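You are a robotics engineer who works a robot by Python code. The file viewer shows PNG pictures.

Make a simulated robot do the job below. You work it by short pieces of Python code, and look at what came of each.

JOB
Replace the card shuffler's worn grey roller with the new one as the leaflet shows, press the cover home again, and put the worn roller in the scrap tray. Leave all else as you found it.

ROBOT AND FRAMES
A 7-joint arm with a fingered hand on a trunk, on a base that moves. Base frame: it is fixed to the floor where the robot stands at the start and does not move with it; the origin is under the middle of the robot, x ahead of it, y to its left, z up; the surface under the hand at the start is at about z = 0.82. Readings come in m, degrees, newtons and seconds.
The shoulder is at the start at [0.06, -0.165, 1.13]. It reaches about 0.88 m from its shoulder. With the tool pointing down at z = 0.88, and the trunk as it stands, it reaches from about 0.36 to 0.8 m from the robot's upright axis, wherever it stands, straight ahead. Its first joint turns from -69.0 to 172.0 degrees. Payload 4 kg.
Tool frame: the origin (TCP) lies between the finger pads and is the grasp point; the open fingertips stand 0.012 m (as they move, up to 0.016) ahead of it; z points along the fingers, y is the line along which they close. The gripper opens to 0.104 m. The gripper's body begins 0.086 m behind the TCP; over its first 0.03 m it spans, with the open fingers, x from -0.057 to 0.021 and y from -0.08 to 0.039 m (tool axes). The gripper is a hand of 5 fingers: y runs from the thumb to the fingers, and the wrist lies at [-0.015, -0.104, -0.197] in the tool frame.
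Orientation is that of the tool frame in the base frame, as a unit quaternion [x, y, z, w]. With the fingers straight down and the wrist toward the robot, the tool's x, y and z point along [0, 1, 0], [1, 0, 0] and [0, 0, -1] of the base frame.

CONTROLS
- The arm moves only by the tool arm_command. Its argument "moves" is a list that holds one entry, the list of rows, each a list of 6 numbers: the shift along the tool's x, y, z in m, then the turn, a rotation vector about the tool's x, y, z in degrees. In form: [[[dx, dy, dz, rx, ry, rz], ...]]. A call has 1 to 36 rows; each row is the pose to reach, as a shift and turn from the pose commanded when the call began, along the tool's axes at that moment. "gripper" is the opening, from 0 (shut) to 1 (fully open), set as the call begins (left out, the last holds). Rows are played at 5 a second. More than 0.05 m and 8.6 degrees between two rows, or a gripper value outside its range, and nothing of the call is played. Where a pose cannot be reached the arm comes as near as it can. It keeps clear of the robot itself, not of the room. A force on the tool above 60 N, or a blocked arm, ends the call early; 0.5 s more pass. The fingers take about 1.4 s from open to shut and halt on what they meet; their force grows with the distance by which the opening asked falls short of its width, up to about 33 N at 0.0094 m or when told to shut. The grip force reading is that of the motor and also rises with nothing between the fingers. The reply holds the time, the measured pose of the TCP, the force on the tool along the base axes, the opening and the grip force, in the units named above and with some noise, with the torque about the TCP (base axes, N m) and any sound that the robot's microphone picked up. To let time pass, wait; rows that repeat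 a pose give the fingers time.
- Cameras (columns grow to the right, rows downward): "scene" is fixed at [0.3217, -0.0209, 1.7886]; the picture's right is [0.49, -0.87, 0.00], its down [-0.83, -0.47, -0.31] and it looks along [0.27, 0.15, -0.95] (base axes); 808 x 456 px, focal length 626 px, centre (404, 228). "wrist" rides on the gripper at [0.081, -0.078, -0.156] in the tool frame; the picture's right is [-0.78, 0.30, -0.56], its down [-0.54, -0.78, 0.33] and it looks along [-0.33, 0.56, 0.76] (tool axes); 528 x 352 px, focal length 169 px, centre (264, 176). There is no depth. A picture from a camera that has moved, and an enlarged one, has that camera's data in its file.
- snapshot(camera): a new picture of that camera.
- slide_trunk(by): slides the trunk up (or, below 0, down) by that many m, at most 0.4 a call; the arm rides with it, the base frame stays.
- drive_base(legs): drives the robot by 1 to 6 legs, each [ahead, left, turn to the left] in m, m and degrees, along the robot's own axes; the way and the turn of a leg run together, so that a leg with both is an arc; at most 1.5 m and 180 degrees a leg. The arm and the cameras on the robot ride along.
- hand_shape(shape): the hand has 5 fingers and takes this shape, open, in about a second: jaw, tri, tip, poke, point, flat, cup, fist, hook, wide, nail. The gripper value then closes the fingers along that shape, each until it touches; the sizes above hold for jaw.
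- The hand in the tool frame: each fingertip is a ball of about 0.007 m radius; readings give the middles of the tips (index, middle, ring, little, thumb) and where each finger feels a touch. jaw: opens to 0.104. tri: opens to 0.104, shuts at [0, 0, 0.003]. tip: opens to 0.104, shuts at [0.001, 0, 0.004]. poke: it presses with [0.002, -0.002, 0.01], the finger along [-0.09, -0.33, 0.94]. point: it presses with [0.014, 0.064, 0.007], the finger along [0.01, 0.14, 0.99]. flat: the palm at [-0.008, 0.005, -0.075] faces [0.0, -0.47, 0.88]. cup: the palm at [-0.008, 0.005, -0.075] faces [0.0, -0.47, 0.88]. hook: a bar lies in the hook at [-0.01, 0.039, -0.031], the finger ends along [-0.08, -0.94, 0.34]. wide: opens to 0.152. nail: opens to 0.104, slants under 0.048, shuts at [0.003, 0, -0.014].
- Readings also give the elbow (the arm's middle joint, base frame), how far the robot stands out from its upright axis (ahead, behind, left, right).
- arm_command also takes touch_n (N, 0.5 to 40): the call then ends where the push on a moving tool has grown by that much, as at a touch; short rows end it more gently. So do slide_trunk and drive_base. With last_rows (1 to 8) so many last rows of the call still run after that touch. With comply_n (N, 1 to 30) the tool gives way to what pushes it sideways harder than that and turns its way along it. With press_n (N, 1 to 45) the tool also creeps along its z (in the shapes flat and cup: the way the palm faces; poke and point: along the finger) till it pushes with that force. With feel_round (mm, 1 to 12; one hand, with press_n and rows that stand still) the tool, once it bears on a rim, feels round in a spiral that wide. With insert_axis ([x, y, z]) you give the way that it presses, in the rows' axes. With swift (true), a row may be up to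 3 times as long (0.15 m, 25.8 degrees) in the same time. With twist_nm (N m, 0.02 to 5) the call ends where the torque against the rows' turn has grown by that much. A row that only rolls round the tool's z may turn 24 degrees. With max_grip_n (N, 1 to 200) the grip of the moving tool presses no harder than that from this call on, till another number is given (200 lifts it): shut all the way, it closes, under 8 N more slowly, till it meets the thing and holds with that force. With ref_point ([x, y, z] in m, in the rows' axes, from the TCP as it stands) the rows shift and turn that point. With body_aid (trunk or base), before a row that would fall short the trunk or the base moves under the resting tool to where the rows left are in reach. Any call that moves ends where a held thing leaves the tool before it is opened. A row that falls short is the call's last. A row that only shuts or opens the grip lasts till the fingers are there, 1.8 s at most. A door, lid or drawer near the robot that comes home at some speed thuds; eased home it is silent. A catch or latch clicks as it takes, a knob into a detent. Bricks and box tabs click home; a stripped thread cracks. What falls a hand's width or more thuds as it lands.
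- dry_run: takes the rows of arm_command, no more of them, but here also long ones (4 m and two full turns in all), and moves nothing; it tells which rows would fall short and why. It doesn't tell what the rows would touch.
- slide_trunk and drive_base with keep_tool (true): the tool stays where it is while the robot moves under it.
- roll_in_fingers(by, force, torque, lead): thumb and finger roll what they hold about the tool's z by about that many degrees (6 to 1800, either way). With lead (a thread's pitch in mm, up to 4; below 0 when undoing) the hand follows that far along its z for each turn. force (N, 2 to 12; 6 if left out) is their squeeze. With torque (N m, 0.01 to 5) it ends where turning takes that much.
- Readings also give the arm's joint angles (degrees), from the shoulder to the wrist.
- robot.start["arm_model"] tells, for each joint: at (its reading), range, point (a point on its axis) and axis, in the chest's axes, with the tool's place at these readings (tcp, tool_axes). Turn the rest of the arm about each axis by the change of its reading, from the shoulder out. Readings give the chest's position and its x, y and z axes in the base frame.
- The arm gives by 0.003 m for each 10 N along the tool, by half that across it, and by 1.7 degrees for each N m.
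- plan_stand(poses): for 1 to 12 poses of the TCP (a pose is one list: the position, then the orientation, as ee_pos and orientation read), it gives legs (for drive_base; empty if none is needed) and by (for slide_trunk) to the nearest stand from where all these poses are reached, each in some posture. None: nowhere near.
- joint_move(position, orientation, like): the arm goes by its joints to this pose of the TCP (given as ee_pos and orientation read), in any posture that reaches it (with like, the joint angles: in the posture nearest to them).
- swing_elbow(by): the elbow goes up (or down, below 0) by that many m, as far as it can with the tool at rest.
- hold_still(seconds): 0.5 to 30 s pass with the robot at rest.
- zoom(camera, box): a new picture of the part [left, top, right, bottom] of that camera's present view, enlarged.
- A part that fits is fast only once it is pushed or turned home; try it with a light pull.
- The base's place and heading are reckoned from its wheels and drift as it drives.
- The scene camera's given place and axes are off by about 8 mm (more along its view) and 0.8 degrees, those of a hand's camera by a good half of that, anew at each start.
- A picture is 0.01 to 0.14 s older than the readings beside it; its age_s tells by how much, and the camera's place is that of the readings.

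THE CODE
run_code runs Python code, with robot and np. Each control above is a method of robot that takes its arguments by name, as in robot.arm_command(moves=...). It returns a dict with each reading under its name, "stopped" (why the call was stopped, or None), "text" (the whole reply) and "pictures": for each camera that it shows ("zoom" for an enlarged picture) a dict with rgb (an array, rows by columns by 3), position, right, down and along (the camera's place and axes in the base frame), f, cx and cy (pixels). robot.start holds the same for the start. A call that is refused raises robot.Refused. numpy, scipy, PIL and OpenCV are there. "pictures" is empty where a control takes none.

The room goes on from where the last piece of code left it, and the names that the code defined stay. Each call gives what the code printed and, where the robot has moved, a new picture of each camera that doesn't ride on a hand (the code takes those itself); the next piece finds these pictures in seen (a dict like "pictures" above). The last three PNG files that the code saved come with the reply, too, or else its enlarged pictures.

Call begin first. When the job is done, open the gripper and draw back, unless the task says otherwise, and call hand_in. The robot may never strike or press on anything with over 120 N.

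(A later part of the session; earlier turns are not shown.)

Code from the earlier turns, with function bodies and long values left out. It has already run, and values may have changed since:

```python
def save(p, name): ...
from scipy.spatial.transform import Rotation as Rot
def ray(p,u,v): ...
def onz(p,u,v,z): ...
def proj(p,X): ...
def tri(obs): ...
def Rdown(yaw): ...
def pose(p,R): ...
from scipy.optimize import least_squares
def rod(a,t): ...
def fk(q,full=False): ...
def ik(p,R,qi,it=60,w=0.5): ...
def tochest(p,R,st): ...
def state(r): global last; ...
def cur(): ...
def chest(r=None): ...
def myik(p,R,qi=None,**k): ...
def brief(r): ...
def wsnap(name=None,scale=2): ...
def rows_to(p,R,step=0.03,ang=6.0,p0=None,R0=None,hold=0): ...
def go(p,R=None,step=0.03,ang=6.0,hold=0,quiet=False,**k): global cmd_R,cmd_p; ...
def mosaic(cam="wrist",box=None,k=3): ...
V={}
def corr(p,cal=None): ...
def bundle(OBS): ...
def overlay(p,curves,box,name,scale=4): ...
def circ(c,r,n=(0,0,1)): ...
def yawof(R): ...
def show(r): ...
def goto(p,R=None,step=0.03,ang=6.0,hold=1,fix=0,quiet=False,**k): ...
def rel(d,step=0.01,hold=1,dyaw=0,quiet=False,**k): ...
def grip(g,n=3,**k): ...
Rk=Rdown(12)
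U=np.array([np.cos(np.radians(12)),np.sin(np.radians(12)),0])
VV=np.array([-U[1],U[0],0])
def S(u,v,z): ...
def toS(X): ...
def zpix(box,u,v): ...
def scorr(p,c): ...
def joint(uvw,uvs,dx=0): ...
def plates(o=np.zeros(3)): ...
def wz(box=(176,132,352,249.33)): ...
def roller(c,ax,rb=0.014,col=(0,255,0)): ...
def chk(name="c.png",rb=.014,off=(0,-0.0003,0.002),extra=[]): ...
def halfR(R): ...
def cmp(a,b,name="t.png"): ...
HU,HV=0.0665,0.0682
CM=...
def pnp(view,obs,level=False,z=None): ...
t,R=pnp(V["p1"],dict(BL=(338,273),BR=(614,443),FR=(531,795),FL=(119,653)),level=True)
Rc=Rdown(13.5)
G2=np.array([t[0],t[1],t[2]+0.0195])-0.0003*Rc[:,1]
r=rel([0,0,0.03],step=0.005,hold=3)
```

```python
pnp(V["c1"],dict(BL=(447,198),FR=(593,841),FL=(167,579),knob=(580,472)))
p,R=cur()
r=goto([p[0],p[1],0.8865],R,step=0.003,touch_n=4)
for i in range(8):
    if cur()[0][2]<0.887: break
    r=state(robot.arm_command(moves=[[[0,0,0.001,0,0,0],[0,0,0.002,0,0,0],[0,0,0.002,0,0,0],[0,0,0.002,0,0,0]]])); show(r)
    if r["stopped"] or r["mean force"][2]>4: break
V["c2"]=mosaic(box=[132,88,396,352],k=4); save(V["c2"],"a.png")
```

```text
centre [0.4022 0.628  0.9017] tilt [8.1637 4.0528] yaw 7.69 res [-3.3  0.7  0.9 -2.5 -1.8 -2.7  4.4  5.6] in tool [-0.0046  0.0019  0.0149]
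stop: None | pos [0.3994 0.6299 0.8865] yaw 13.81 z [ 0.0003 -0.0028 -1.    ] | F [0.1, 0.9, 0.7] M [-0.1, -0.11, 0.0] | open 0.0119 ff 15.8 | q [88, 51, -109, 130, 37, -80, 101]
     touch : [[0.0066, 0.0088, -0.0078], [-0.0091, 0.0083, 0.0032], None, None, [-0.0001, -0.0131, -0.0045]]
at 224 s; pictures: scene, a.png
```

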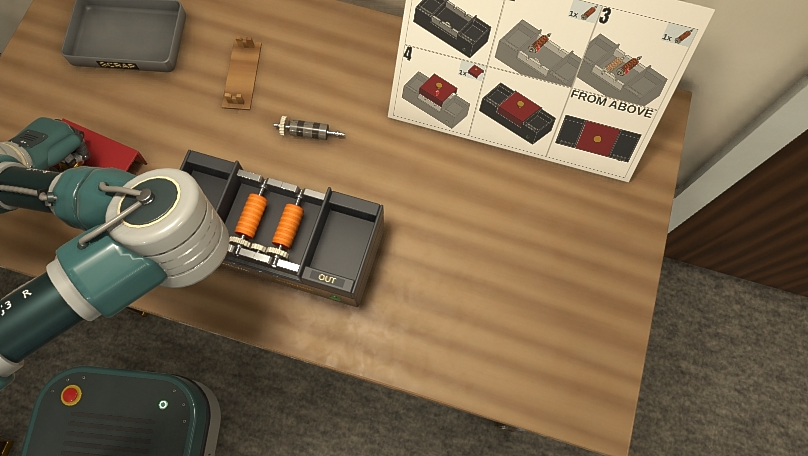

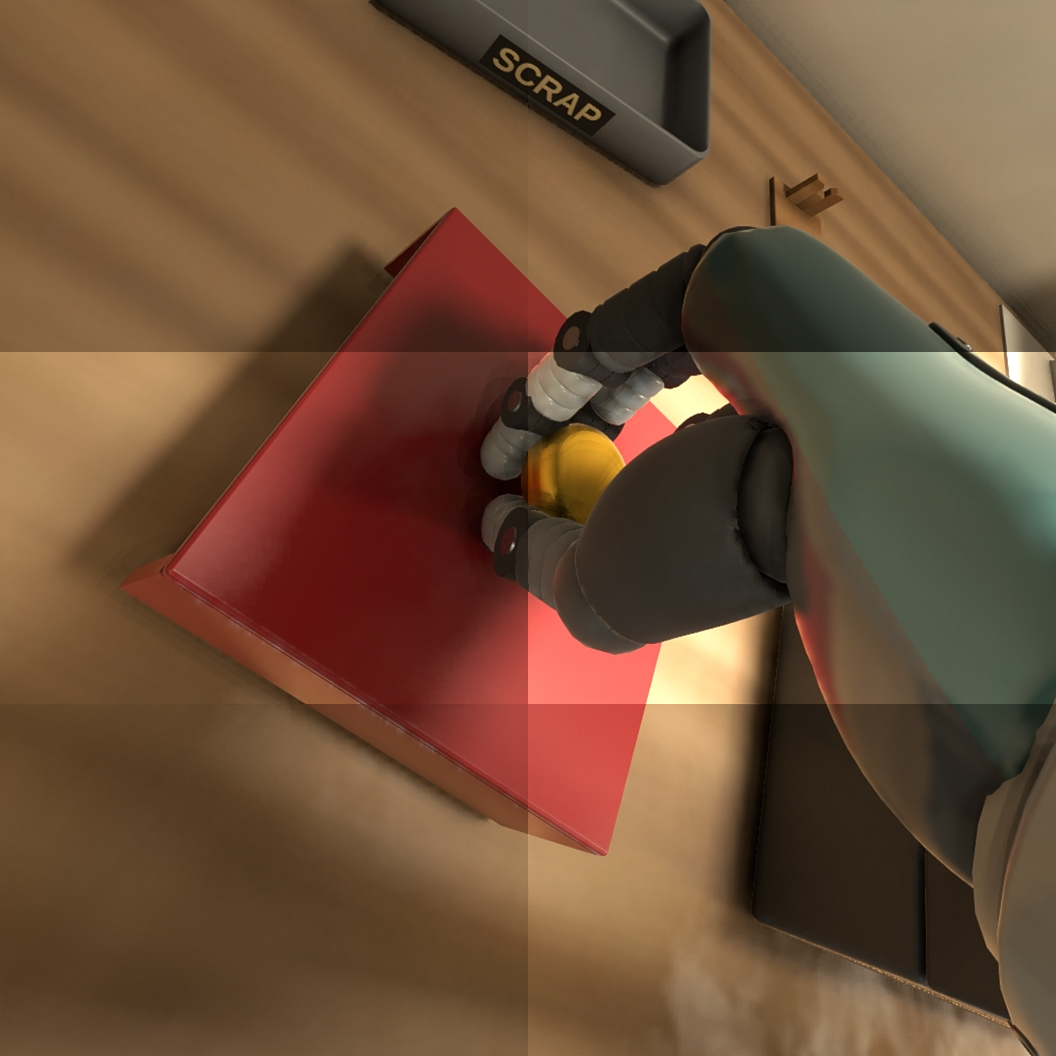

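```python
r=state(robot.arm_command(moves=[[[0,0,0.001,0,0,0],[0,0,0.002,0,0,0],[0,0,0.002,0,0,0]]])); show(r)
r=grip(0.22,n=4); r=grip(0.32,n=4); r=grip(0.55,n=4)
r=goto([0.40,0.626,0.92],Rdown(8),step=0.008,hold=3,touch_n=4)
V["p2"]=mosaic(box=[132,88,396,352],k=4); save(V["p2"],"a.png")
```

```text
stop: None | pos [0.3993 0.6298 0.8832] yaw 13.81 z [ 0.0003 -0.0028 -1.    ] | F [0.3, 0.4, 1.1] M [-0.08, -0.17, 0.03] | open 0.012 ff 16.3 | q [87, 51, -109, 130, 37, -80, 101]
     touch : [[0.0056, 0.0087, -0.0079], [-0.0092, 0.0074, 0.0029], None, None, [-0.0014, -0.0128, -0.0045]]
stop: None | pos [0.3995 0.6308 0.8829] yaw 13.81 z [-0.0028 -0.0003 -1.    ] | F [-0.1, -0.4, -0.7] M [0.04, 0.03, -0.02] | open 0.0225 ff 0.1 | q [87, 51, -109, 130, 37, -79, 101]
     mean force : [-0.27, 0.37, -0.4]
     touch : [None, [-0.0095, 0.0141, -0.0024], None, None, [-0.0031, -0.0129, -0.0042]]
   tips [[0.0084, 0.0092, 0.0025], [-0.0095, 0.0185, 0.0029], [-0.0256, -0.0039, -0.0657], [-0.0371, -0.0064, -0.0709], [-0.0003, -0.0172, 0.0019]]
stop: None | pos [0.3995 0.6307 0.8833] yaw 13.81 z [-0.0012 -0.0016 -1.    ] | F [0.3, -0.4, 0.4] M [-0.03, -0.04, 0.02] | open 0.0343 ff 0.1 | q [87, 51, -109, 130, 37, -79, 101]
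     mean force : [-0.09, 0.1, 0.17]
   tips [[0.0081, 0.023, 0.0039], [-0.0088, 0.0243, 0.0033], [-0.0248, -0.0069, -0.0562], [-0.036, -0.0075, -0.062], [-0.0001, -0.025, 0.0031]]
stop: None | pos [0.3994 0.6308 0.8833] yaw 13.81 z [-0.0012 -0.0016 -1.    ] | F [-0.4, 0.4, 0.9] M [-0.04, 0.0, 0.0] | open 0.0568 ff 0.0 | q [87, 51, -109, 130, 37, -79, 101]
     mean force : [-0.06, -0.06, -0.08]
   tips [[0.0092, 0.0346, 0.0044], [-0.0082, 0.0348, 0.0042], [-0.0248, -0.0069, -0.0562], [-0.036, -0.0075, -0.062], [0.0003, -0.037, 0.0022]]
stop: None | pos [0.3995 0.6254 0.9217] yaw 7.87 z [-0.0002  0.0028 -1.    ] | F [-0.6, -0.3, 0.3] M [0.01, 0.02, 0.0] | open 0.0568 ff 0.0 | q [92, 51, -106, 132, 44, -86, 104]
     mean force : [0.33, 0.07, -0.03]
at 232 s; pictures: scene, a.png
```

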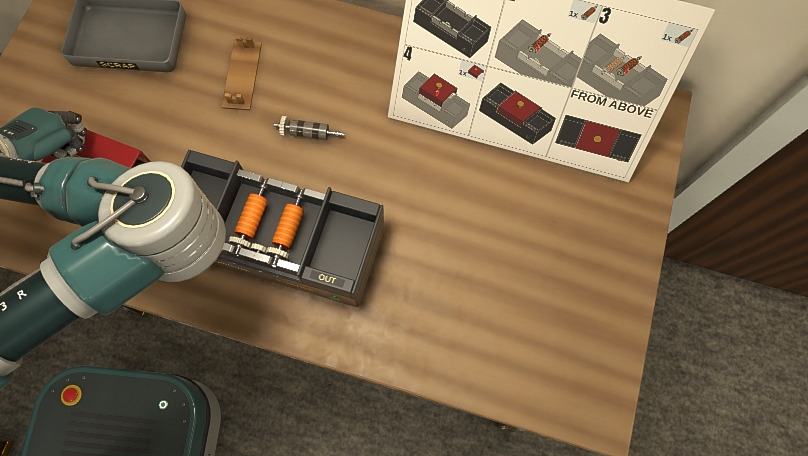

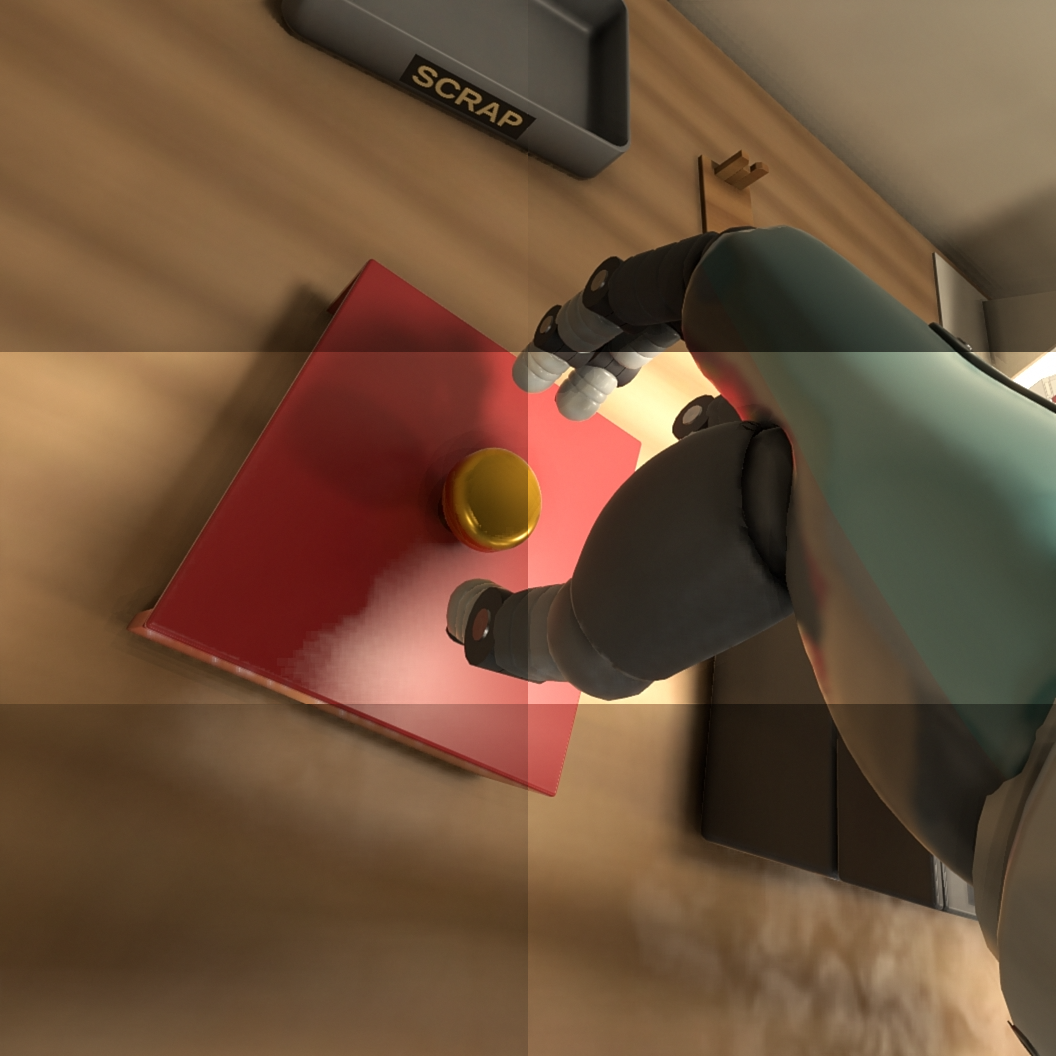

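```python
t,R=pnp(V["p2"],dict(BL=(371,259),BR=(641,442),FR=(555,795),FL=(146,625)),level=True)
ycov=np.degrees(np.arctan2(R[1,0],R[0,0])); Rc=Rdown(ycov)
G2=np.array([t[0],t[1],0.8675+0.0238])+0.0003*Rc[:,1]
r=goto(G2+[0,0,0.008],Rc,step=0.008,hold=2)
r=goto(G2,halfR(Rc),step=0.004,touch_n=3,hold=3,gripper=0.42)
for i in range(3):
    p,R=cur(); e=G2-p; print(R.T@e)
    if np.linalg.norm(e)<0.0007: break
    r=goto(p+0.7*e,halfR(Rc),hold=3)
V["p3"]=mosaic(box=[132,88,396,352],k=4); save(V["p3"],"a.png")
```

```text
centre [0.4034 0.6222 0.8686] tilt [ 0.0003 -0.0001] yaw 7.23 res [-0.7 -0.2  0.4  0.6  0.  -0.1  0.2 -0.1  0.  -0. ] in tool [-0.0038  0.0034  0.053 ]
stop: None | pos [0.4033 0.6225 0.9   ] yaw 7.38 z [-0.0045  0.004  -1.    ] | F [0.5, 0.4, 0.1] M [0.02, 0.01, 0.0] | open 0.0568 ff 0.1 | q [89, 51, -108, 131, 41, -84, 105]
     mean force : [-0.07, -0.21, -0.01]
stop: None | pos [0.4053 0.6229 0.8897] yaw 7.38 z [ 0.0004 -0.0056 -1.    ] | F [0.5, 0.0, 0.0] M [0.02, 0.02, 0.0] | open 0.0432 ff 0.0 | q [88, 50, -108, 130, 39, -84, 105]
     mean force : [-0.31, 0.38, -0.06]
[-0.0004 -0.0017 -0.0016]
stop: None | pos [0.4027 0.6222 0.8919] yaw 7.38 z [ 0.0004 -0.0056 -1.    ] | F [0.2, -1.6, 0.2] M [0.02, -0.02, 0.01] | open 0.0432 ff 0.0 | q [88, 50, -108, 130, 39, -84, 105]
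     mean force : [0.05, -0.04, 0.19]
[-0.0001  0.001   0.0006]
stop: None | pos [0.4037 0.6228 0.8921] yaw 7.06 z [ 0.0013  0.0015 -1.    ] | F [-0.3, 0.6, 0.7] M [-0.03, -0.03, -0.03] | open 0.0432 ff 0.0 | q [88, 50, -108, 130, 39, -84, 106]
     mean force : [-0.49, -0.08, 0.09]
[-0.0005 -0.0001  0.0008]
stop: None | pos [0.4047 0.6225 0.8909] yaw 7.06 z [ 0.0013  0.0015 -1.    ] | F [0.6, 0.1, -0.8] M [0.03, 0.07, 0.01] | open 0.0432 ff 0.1 | q [88, 51, -108, 130, 39, -84, 106]
     mean force : [0.07, 0.23, -0.02]
at 237 s; pictures: scene, a.png
```

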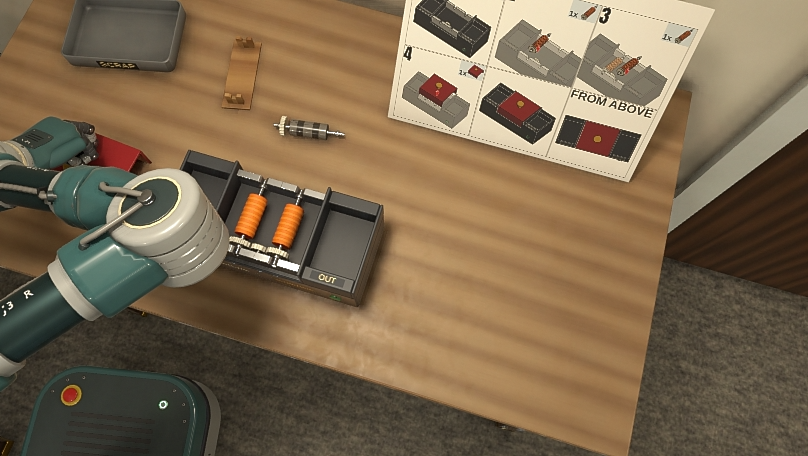

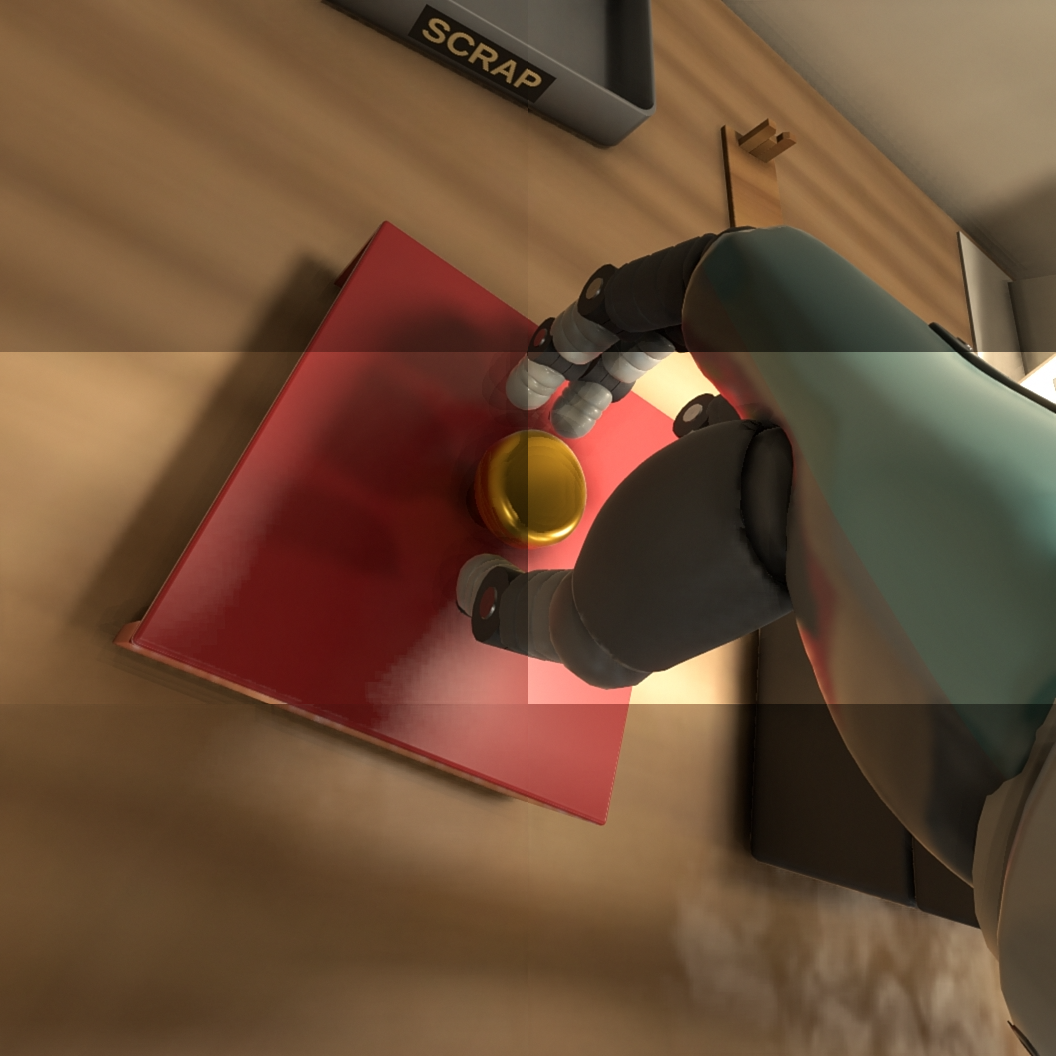

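```python
t,R=pnp(V["p3"],dict(BL=(386,221),FR=(605,823),FL=(132,641)),level=True)
r=grip(0.0,n=8,max_grip_n=16)
r=grip(0.0,n=3)
V["c3"]=mosaic(box=[132,88,396,352],k=4); save(V["c3"],"a.png")
```

```text
centre [0.4037 0.6225 0.8671] tilt [ 0.0006 -0.0009] yaw 7.25 res [-1.3 -0.3  0.   1.   0.9 -0.5  0.  -0. ] in tool [ 0.0001 -0.001   0.0238]
stop: None | pos [0.4047 0.6225 0.8906] yaw 7.13 z [ 0.  0. -1.] | F [-0.5, -0.5, -0.3] M [0.0, -0.02, 0.01] | open 0.0243 ff 11.4 | q [88, 51, -108, 130, 39, -84, 106]
     mean force : [-0.06, 0.06, -0.02]
     touch : [[0.0068, 0.0123, 0.0034], [-0.0064, 0.0134, 0.002], None, None, [0.0003, -0.0173, 0.0018]]
   tips [[0.0095, 0.0162, 0.0045], [-0.0097, 0.0177, 0.0036], [-0.0251, -0.0054, -0.0649], [-0.0368, -0.0064, -0.0699], [0.0001, -0.0224, 0.0027]]
stop: None | pos [0.4047 0.6225 0.8906] yaw 7.13 z [ 0.  0. -1.] | F [-0.4, 0.8, 0.0] M [-0.04, 0.03, 0.01] | open 0.0243 ff 11.2 | q [88, 51, -108, 130, 39, -84, 106]
     mean force : [0.3, 0.1, -0.08]
     touch : [[0.0072, 0.0119, 0.0025], [-0.0078, 0.0134, 0.0019], None, None, [0.0003, -0.0172, 0.0012]]
   tips [[0.0095, 0.0162, 0.0045], [-0.0097, 0.0177, 0.0036], [-0.0251, -0.0054, -0.0649], [-0.0369, -0.0053, -0.071], [0.0001, -0.0224, 0.0027]]
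at 241 s; pictures: scene, a.png
```

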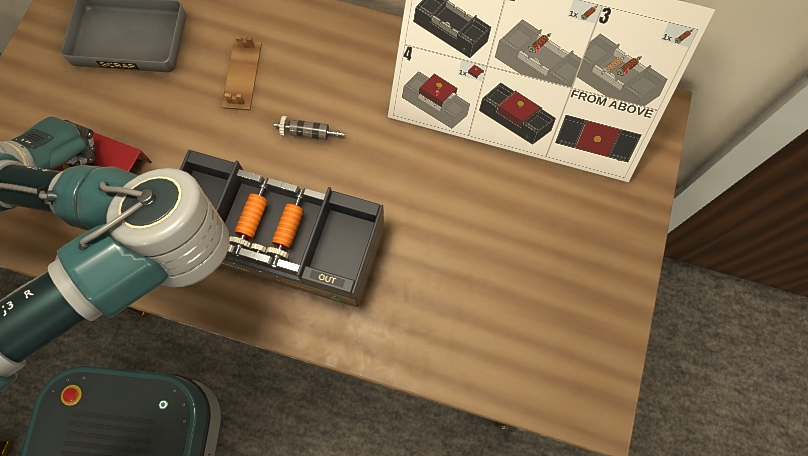

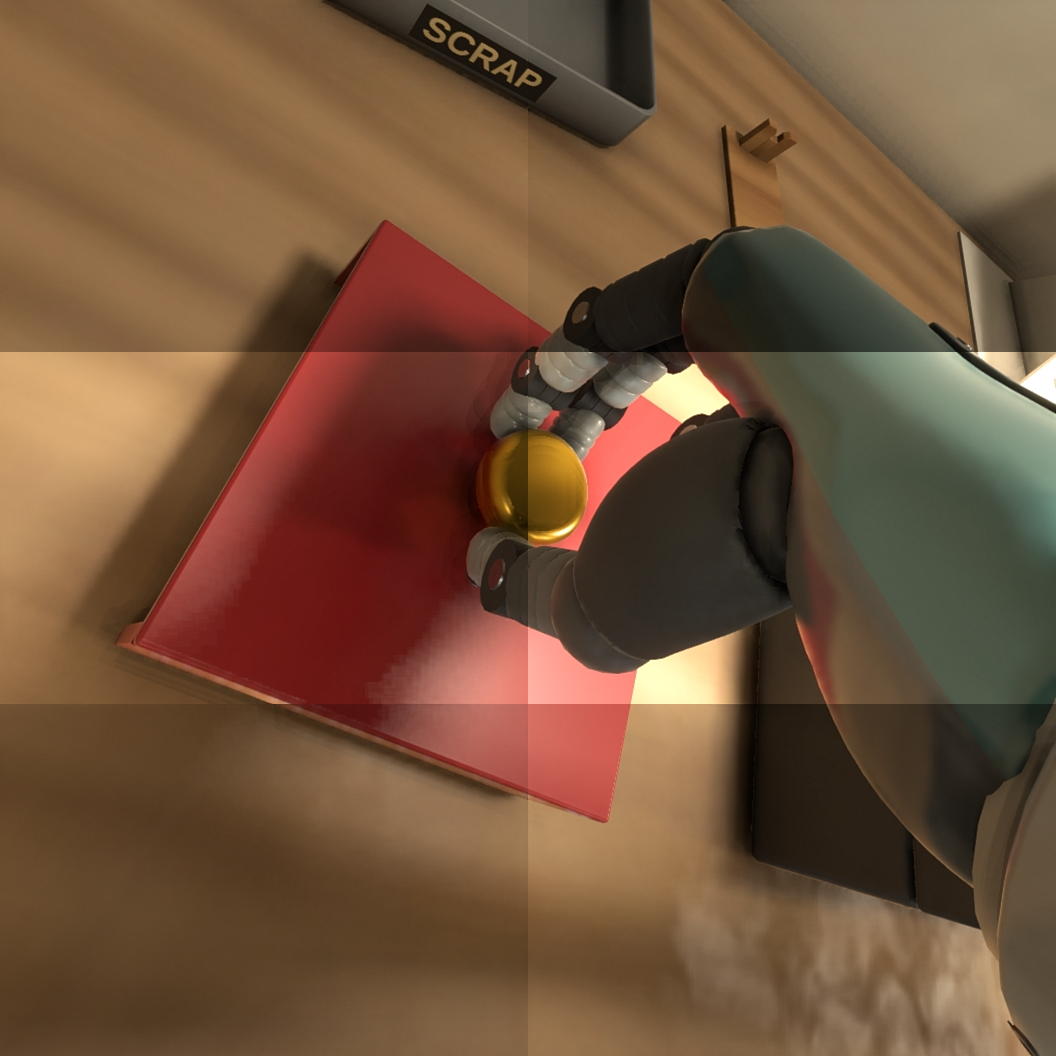

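```python
r=rel([0,0,0.02],step=0.005,hold=2)
V["c4"]=mosaic(box=[132,88,396,352],k=4); save(V["c4"],"a.png")
r=state(robot.hold_still(seconds=3)); show(r)
V["c5"]=mosaic(box=[132,88,396,352],k=4); cmp(V["c4"],V["c5"])
```

```text
stop: None | pos [0.4047 0.6222 0.9099] yaw 7.06 z [ 0.0013  0.0015 -1.    ] | F [0.0, -0.4, -2.0] M [-0.01, -0.02, -0.01] | open 0.0241 ff 16.1 | q [90, 51, -107, 131, 42, -85, 105]
     mean force : [0.06, -0.25, -1.76]
     touch : [[0.0068, 0.0124, 0.0003], [-0.0071, 0.015, 0.0012], None, None, [0.0, -0.0169, 0.0031]]
stop: None | pos [0.4047 0.6222 0.9099] yaw 7.06 z [ 0.  0. -1.] | F [0.6, 0.6, -1.3] M [0.01, 0.0, 0.02] | open 0.0184 ff 15.7 | q [90, 51, -107, 131, 42, -85, 105]
     mean force : [0.12, 0.08, -2.02]
     touch : [[0.0064, 0.0128, 0.0018], [-0.006, 0.0126, 0.006], None, None, [-0.0012, -0.0133, 0.0024]]
at 245 s; pictures: scene, a.png, t.png
```

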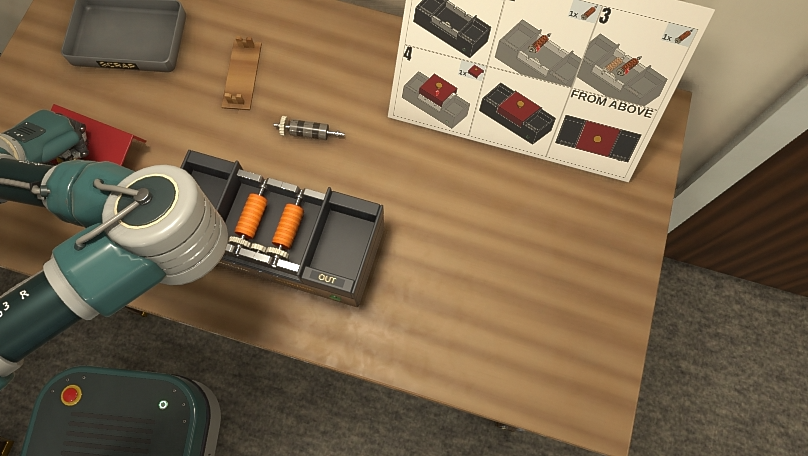

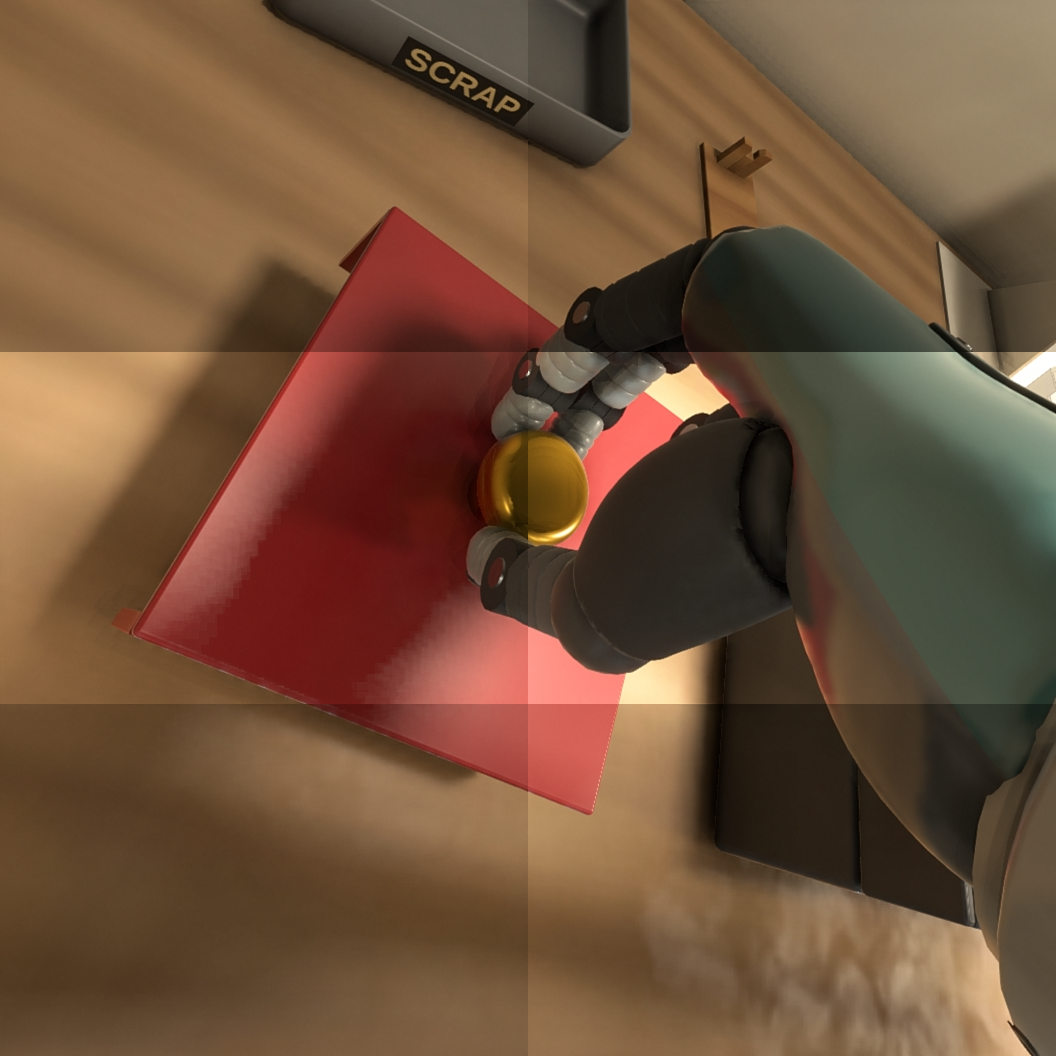

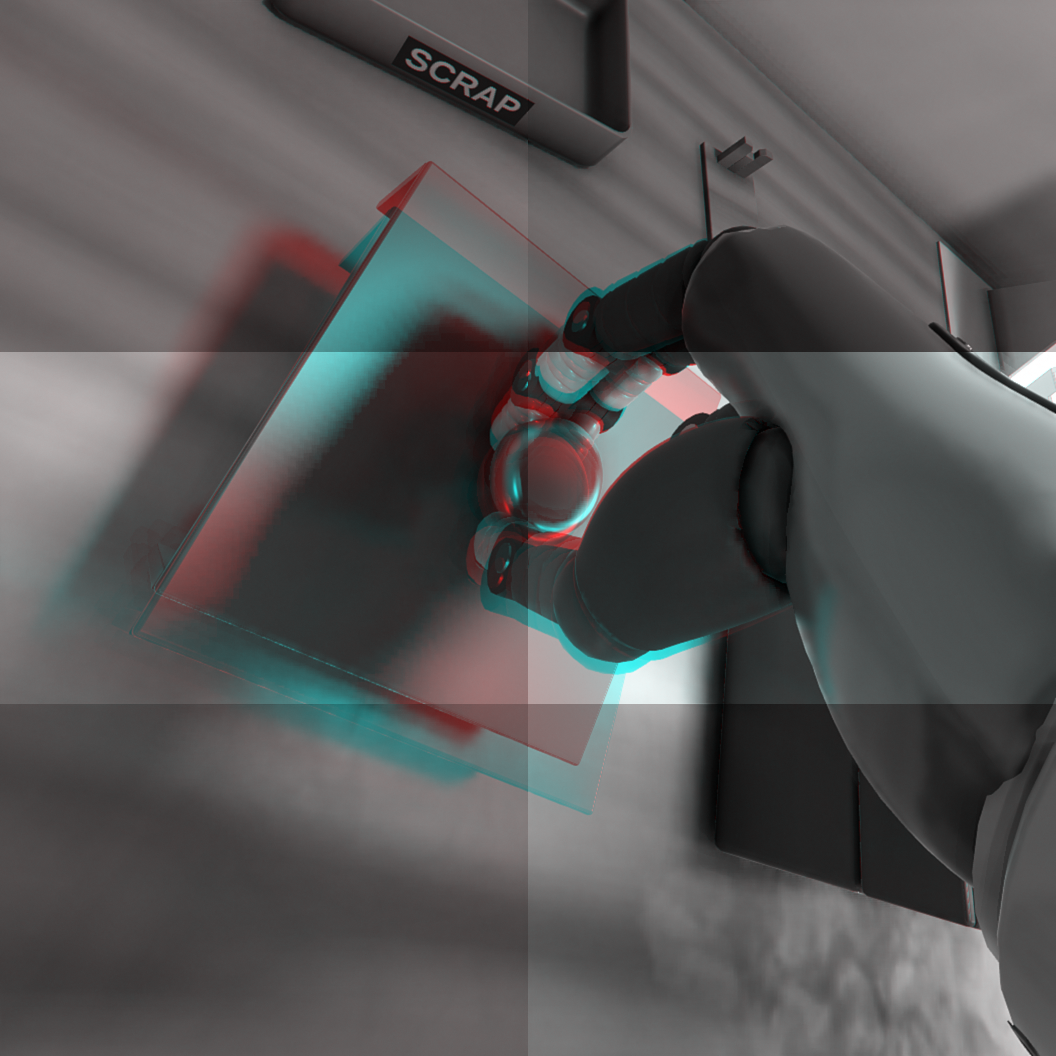

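```python
pnp(V["c4"],dict(BL=(394,207),FR=(592,813),FL=(133,634),knob=(538,487)))
pnp(V["c5"],dict(BL=(431,161),BR=(722,398),FR=(579,765),FL=(154,590)))
r=rel([0,0,0.012],step=0.004,hold=2)
r=state(robot.hold_still(seconds=3)); show(r); print(r["fingertips"])
V["c6"]=mosaic(box=[132,88,396,352],k=4); save(V["c6"],"a.png")
r=state(robot.hold_still(seconds=4)); show(r); print(r["fingertips"])
V["c7"]=mosaic(box=[132,88,396,352],k=4); cmp(V["c6"],V["c7"])
```

```text
centre [0.4054 0.6214 0.8878] tilt [-0.0508 -5.4852] yaw 7.28 res [-1.5  0.3  0.5 -0.5 -0.5 -1.4  1.5  1.9] in tool [-0.0009  0.0006  0.0221]
centre [0.4133 0.6226 0.8934] tilt [  3.9403 -15.0814] yaw 7.20 res [-0.2 -0.1  0.  -1.1 -0.9  1.1  0.8 -0. ] in tool [-0.0007  0.0085  0.0165]
stop: None | pos [0.4056 0.6208 0.9229] yaw 7.13 z [ 0.  0. -1.] | F [0.5, -0.3, -1.9] M [0.01, 0.01, 0.01] | open 0.0185 ff 15.7 | q [91, 52, -106, 132, 44, -86, 104]
     mean force : [0.08, 0.34, -1.92]
     touch : [[0.0057, 0.013, -0.0007], [-0.0065, 0.0129, 0.0051], None, None, [-0.0009, -0.0132, 0.0023]]
stop: None | pos [0.4056 0.6208 0.9228] yaw 7.06 z [ 0.  0. -1.] | F [-0.4, 0.6, -2.6] M [0.0, 0.03, -0.02] | open 0.0184 ff 16.1 | q [91, 52, -106, 132, 44, -86, 104]
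     mean force : [-0.17, 0.03, -2.01]
     touch : [[0.0075, 0.0134, -0.0044], [-0.0058, 0.0133, 0.0049], None, None, [-0.0017, -0.0132, 0.0025]]
[[0.0084, 0.0105, 0.0025], [-0.0075, 0.016, 0.0028], [-0.0245, -0.0039, -0.0648], [-0.0369, -0.0053, -0.071], [0.0002, -0.0175, 0.0015]]
stop: None | pos [0.4056 0.6208 0.9228] yaw 7.06 z [ 0.  0. -1.] | F [-0.4, -0.4, -1.8] M [-0.02, 0.03, -0.02] | open 0.0186 ff 16.0 | q [91, 52, -106, 132, 44, -86, 104]
     mean force : [0.11, -0.04, -1.98]
     touch : [[0.0081, 0.0138, -0.0046], [-0.0052, 0.0135, 0.0049], None, None, [-0.001, -0.0123, 0.0005]]
[[0.0084, 0.0105, 0.0025], [-0.0095, 0.0158, 0.0027], [-0.0245, -0.0039, -0.0648], [-0.0369, -0.0053, -0.071], [0.0001, -0.0176, 0.0023]]
at 253 s; pictures: scene, a.png, t.png
```

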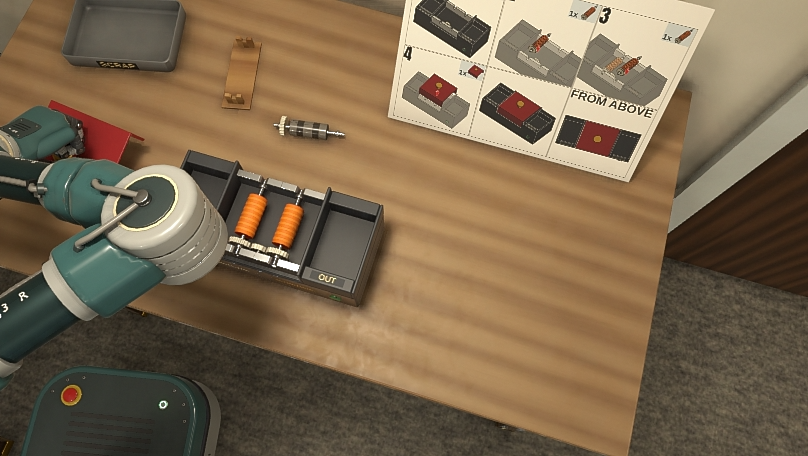

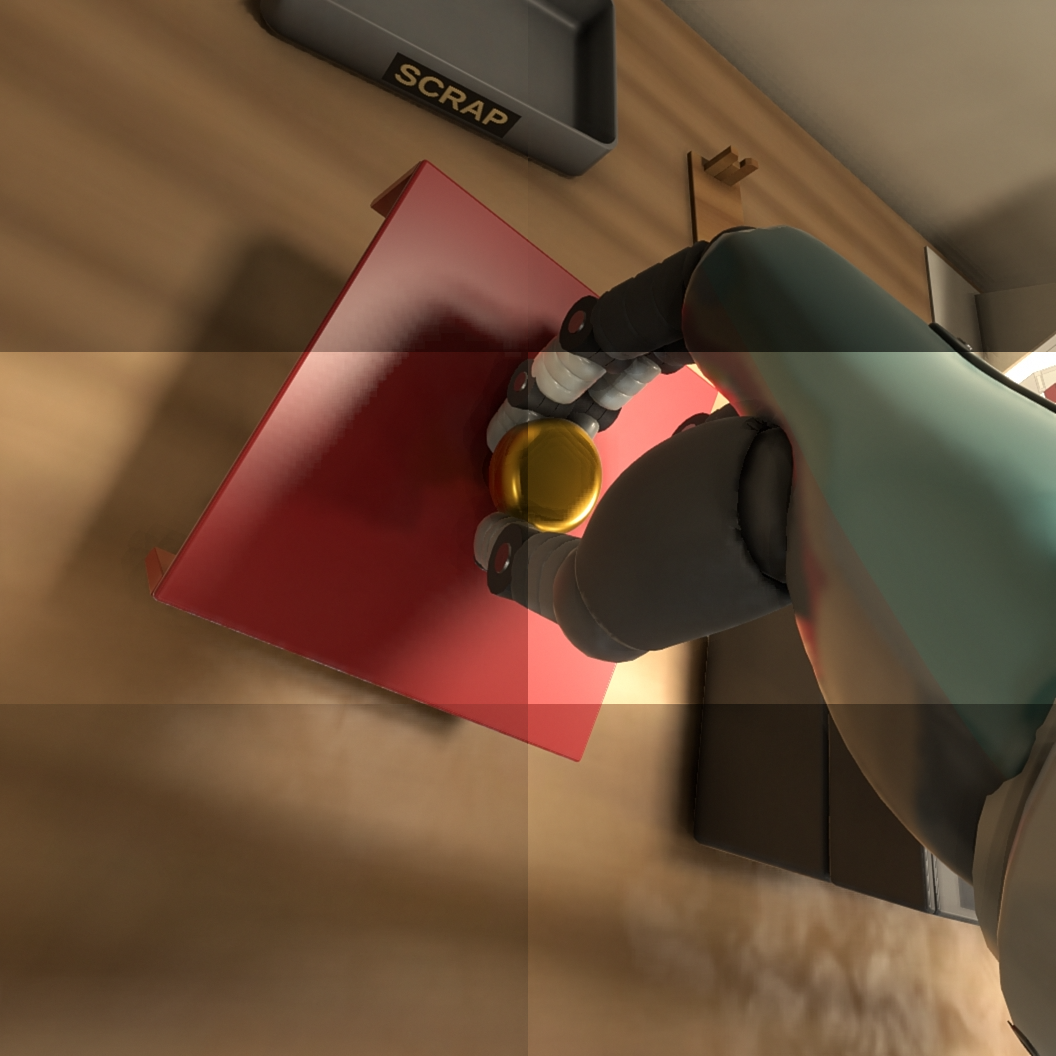

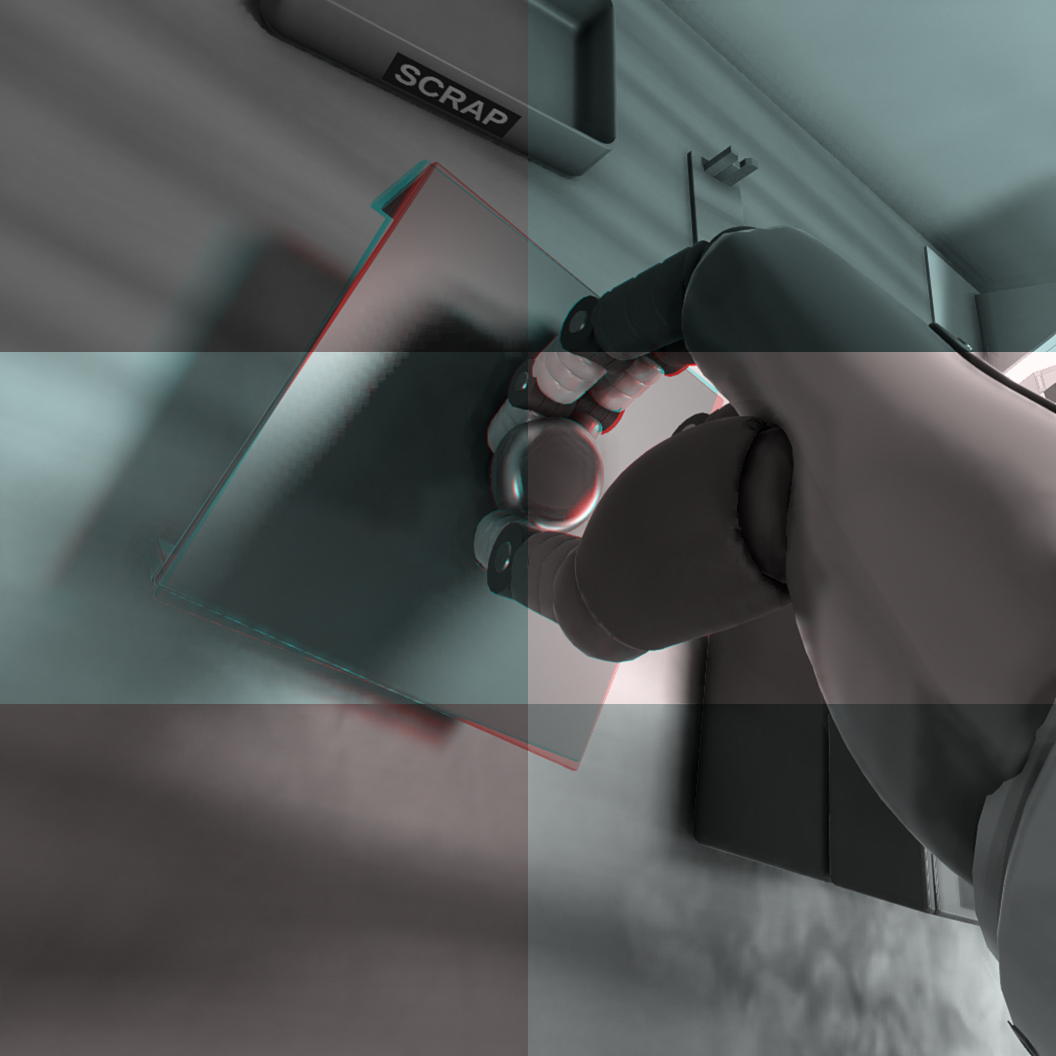

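```python
t6,R6=pnp(V["c6"],dict(BL=(426,159),BR=(719,393),FR=(580,761),FL=(153,597)))
t7,R7=pnp(V["c7"],dict(BL=(436,162),BR=(725,400),FR=(577,770),FL=(154,583)))
def inhand(view,t,R): return view["R"].T@(t-view["tcp"]), view["R"].T@R
a=inhand(V["c6"],t6,R6); b=inhand(V["c7"],t7,R7)
IH=((a[0]+b[0])/2, Rot.from_matrix([a[1],b[1]]).mean().as_matrix())
RH=Rot.from_euler('z',12.1,degrees=True).as_matrix(); TH=np.array([0.4746,0.2997,0.9388])
def hand_for(t,R,ih=None):
    ih=ih or IH; Rh=R@ih[1].T; return np.array(t)-Rh@ih[0],Rh
for tt in ([0.41,0.62,1.02],TH+[0,0,0.08],TH):
    p,R=hand_for(tt,RH); q,e,pts=myik(p,R); print(p,R[:,2],np.round(q),e)
p,R=hand_for([0.41,0.62,1.02],RH)
r=goto(p,R,step=0.015,ang=2)
p,R=hand_for(TH+[0,0,0.08],RH)
r=goto(p,R,step=0.02,hold=3)
V["c8"]=mosaic(box=[132,88,396,352],k=4); save(V["c8"],"a.png")
```

```text
centre [0.4135 0.623  0.9054] tilt [  4.3933 -15.2419] yaw 8.17 res [-0.3 -0.2  0.  -0.9 -0.8  0.9  0.8 -0. ] in tool [0.0012 0.0081 0.0174]
centre [0.4139 0.6222 0.9053] tilt [  3.5351 -14.8793] yaw 6.12 res [-0.6 -0.7  0.1  0.7 -0.1  0.1  0.5  0. ] in tool [0.0004 0.0084 0.0175]
[0.4065 0.6198 1.039 ] [-0.2395 -0.1213 -0.9633] [108.  51. -98. 120.  81. -89.  80.] 3.312384246537253e-16
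[0.4711 0.2995 1.0378] [-0.2395 -0.1213 -0.9633] [105.  98. -92. 113.  80. -85.  25.] 4.226997791026587e-16
[0.4711 0.2995 0.9578] [-0.2395 -0.1213 -0.9633] [ 97.  99. -98. 114.  75. -71.  28.] 3.820569367198373e-16
stop: None | pos [0.405  0.6209 1.0377] yaw 11.26 z [-0.2356 -0.1202 -0.9644] | F [-0.3, -0.3, -1.6] M [0.0, 0.01, -0.03] | open 0.0191 ff 16.2 | q [107, 50, -96, 121, 80, -92, 81]
     touch : [[0.0075, 0.013, -0.0038], [-0.0061, 0.0124, 0.0047], None, None, [-0.0011, -0.0118, 0.0006]]
stop: None | pos [0.4732 0.2995 1.0367] yaw 11.77 z [-0.2365 -0.1199 -0.9642] | F [1.1, 0.0, -2.5] M [0.02, -0.01, 0.02] | open 0.0191 ff 15.8 | q [106, 98, -90, 113, 81, -86, 25]
     mean force : [0.2, -0.09, -1.53]
     touch : [[0.008, 0.0132, -0.0047], [-0.0056, 0.013, 0.0053], None, None, [-0.0006, -0.0118, 0.0013]]
at 260 s; pictures: scene, a.png
```

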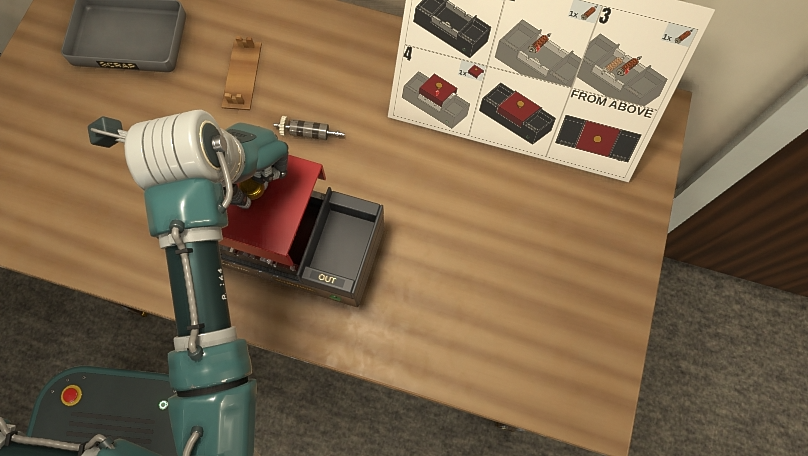

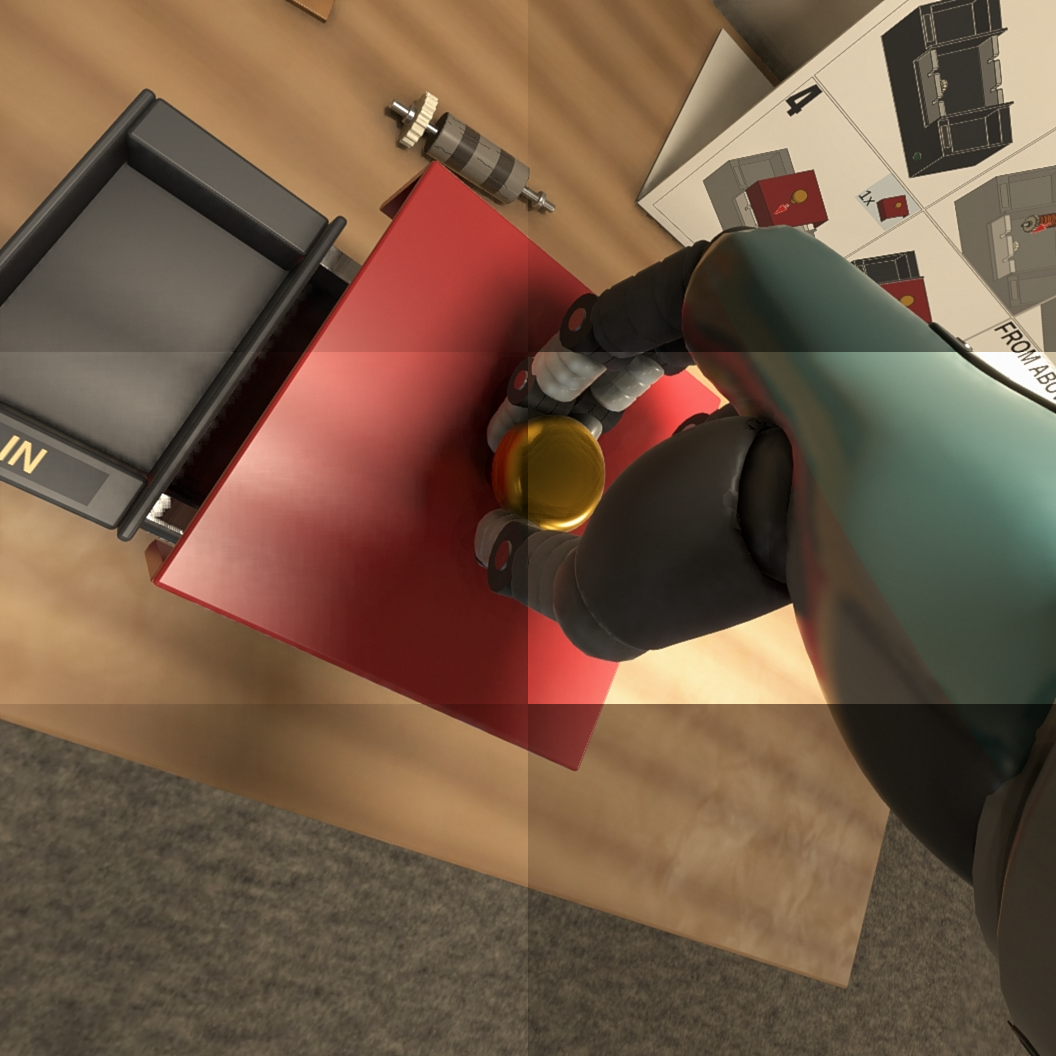

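```python
t8,R8=pnp(V["c8"],dict(BL=(435,162),BR=(723,402),FR=(577,770),FL=(155,584)))
IH=inhand(V["c8"],t8,R8)
p,R=hand_for(TH+[0,0,0.052],RH)
r=goto(p,R,step=0.006,ang=1,hold=3,touch_n=3)
def coverlines(t,R,col=(0,255,0)):
    top=[t+R@CM[k] for k in ("FL","BL","BR","FR","FL")]
    cs=[(top,col)]
    for a,b in (("FL","FR"),("BL","BR")):
        cs.append(([t+R@(CM[k]+[0,0,dz]) for k,dz in ((a,0),(a,-.046),(b,-.046),(b,0))],col))
    return cs
def look(name="a.png"):
    V["x"]=mosaic(box=[132,88,396,352],k=4); v=V["x"]
    t=v["tcp"]+v["R"]@IH[0]; R=v["R"]@IH[1]
    overlay(corr(v),plates()+coverlines(t,R),(0,100,800,850),name,scale=1)
    print("cover centre err (u,v,z)",np.array([U@(t-TH),VV@(t-TH),t[2]-TH[2]]),"rot err",Rot.from_matrix(RH.T@R).as_rotvec(degrees=True))
    bz=robot.zoom(camera="scene",box=[190,150,370,300])["pictures"]["zoom"]; save(bz,"z.png")
look()
overlay(corr(V["k0"]),plates()+coverlines(TH,RH),(0,100,800,850),"b.png",scale=1)
```

```text
centre [0.4772 0.2974 1.0189] tilt [-0.3871  0.3917] yaw 11.68 res [ 0.3  0.3 -0.  -0.7 -0.2  0.3 -0.  -0. ] in tool [-0.0017  0.0079  0.0165]
stop: None | pos [0.4707 0.3005 1.009 ] yaw 12.44 z [-0.2346 -0.1097 -0.9659] | F [-0.2, -0.4, -2.0] M [-0.02, 0.01, 0.02] | open 0.0191 ff 16.3 | q [103, 99, -93, 114, 79, -81, 26]
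     mean force : [-0.17, -0.47, -1.95]
     touch : [[0.0077, 0.0132, -0.0054], [-0.0064, 0.0136, 0.0045], None, None, [-0.0012, -0.012, 0.0015]]
cover centre err (u,v,z) [-0.0001 -0.001   0.0524] rot err [0.3092 0.1896 0.0781]
at 262 s; pictures: scene, a.png, z.png, b.png
```

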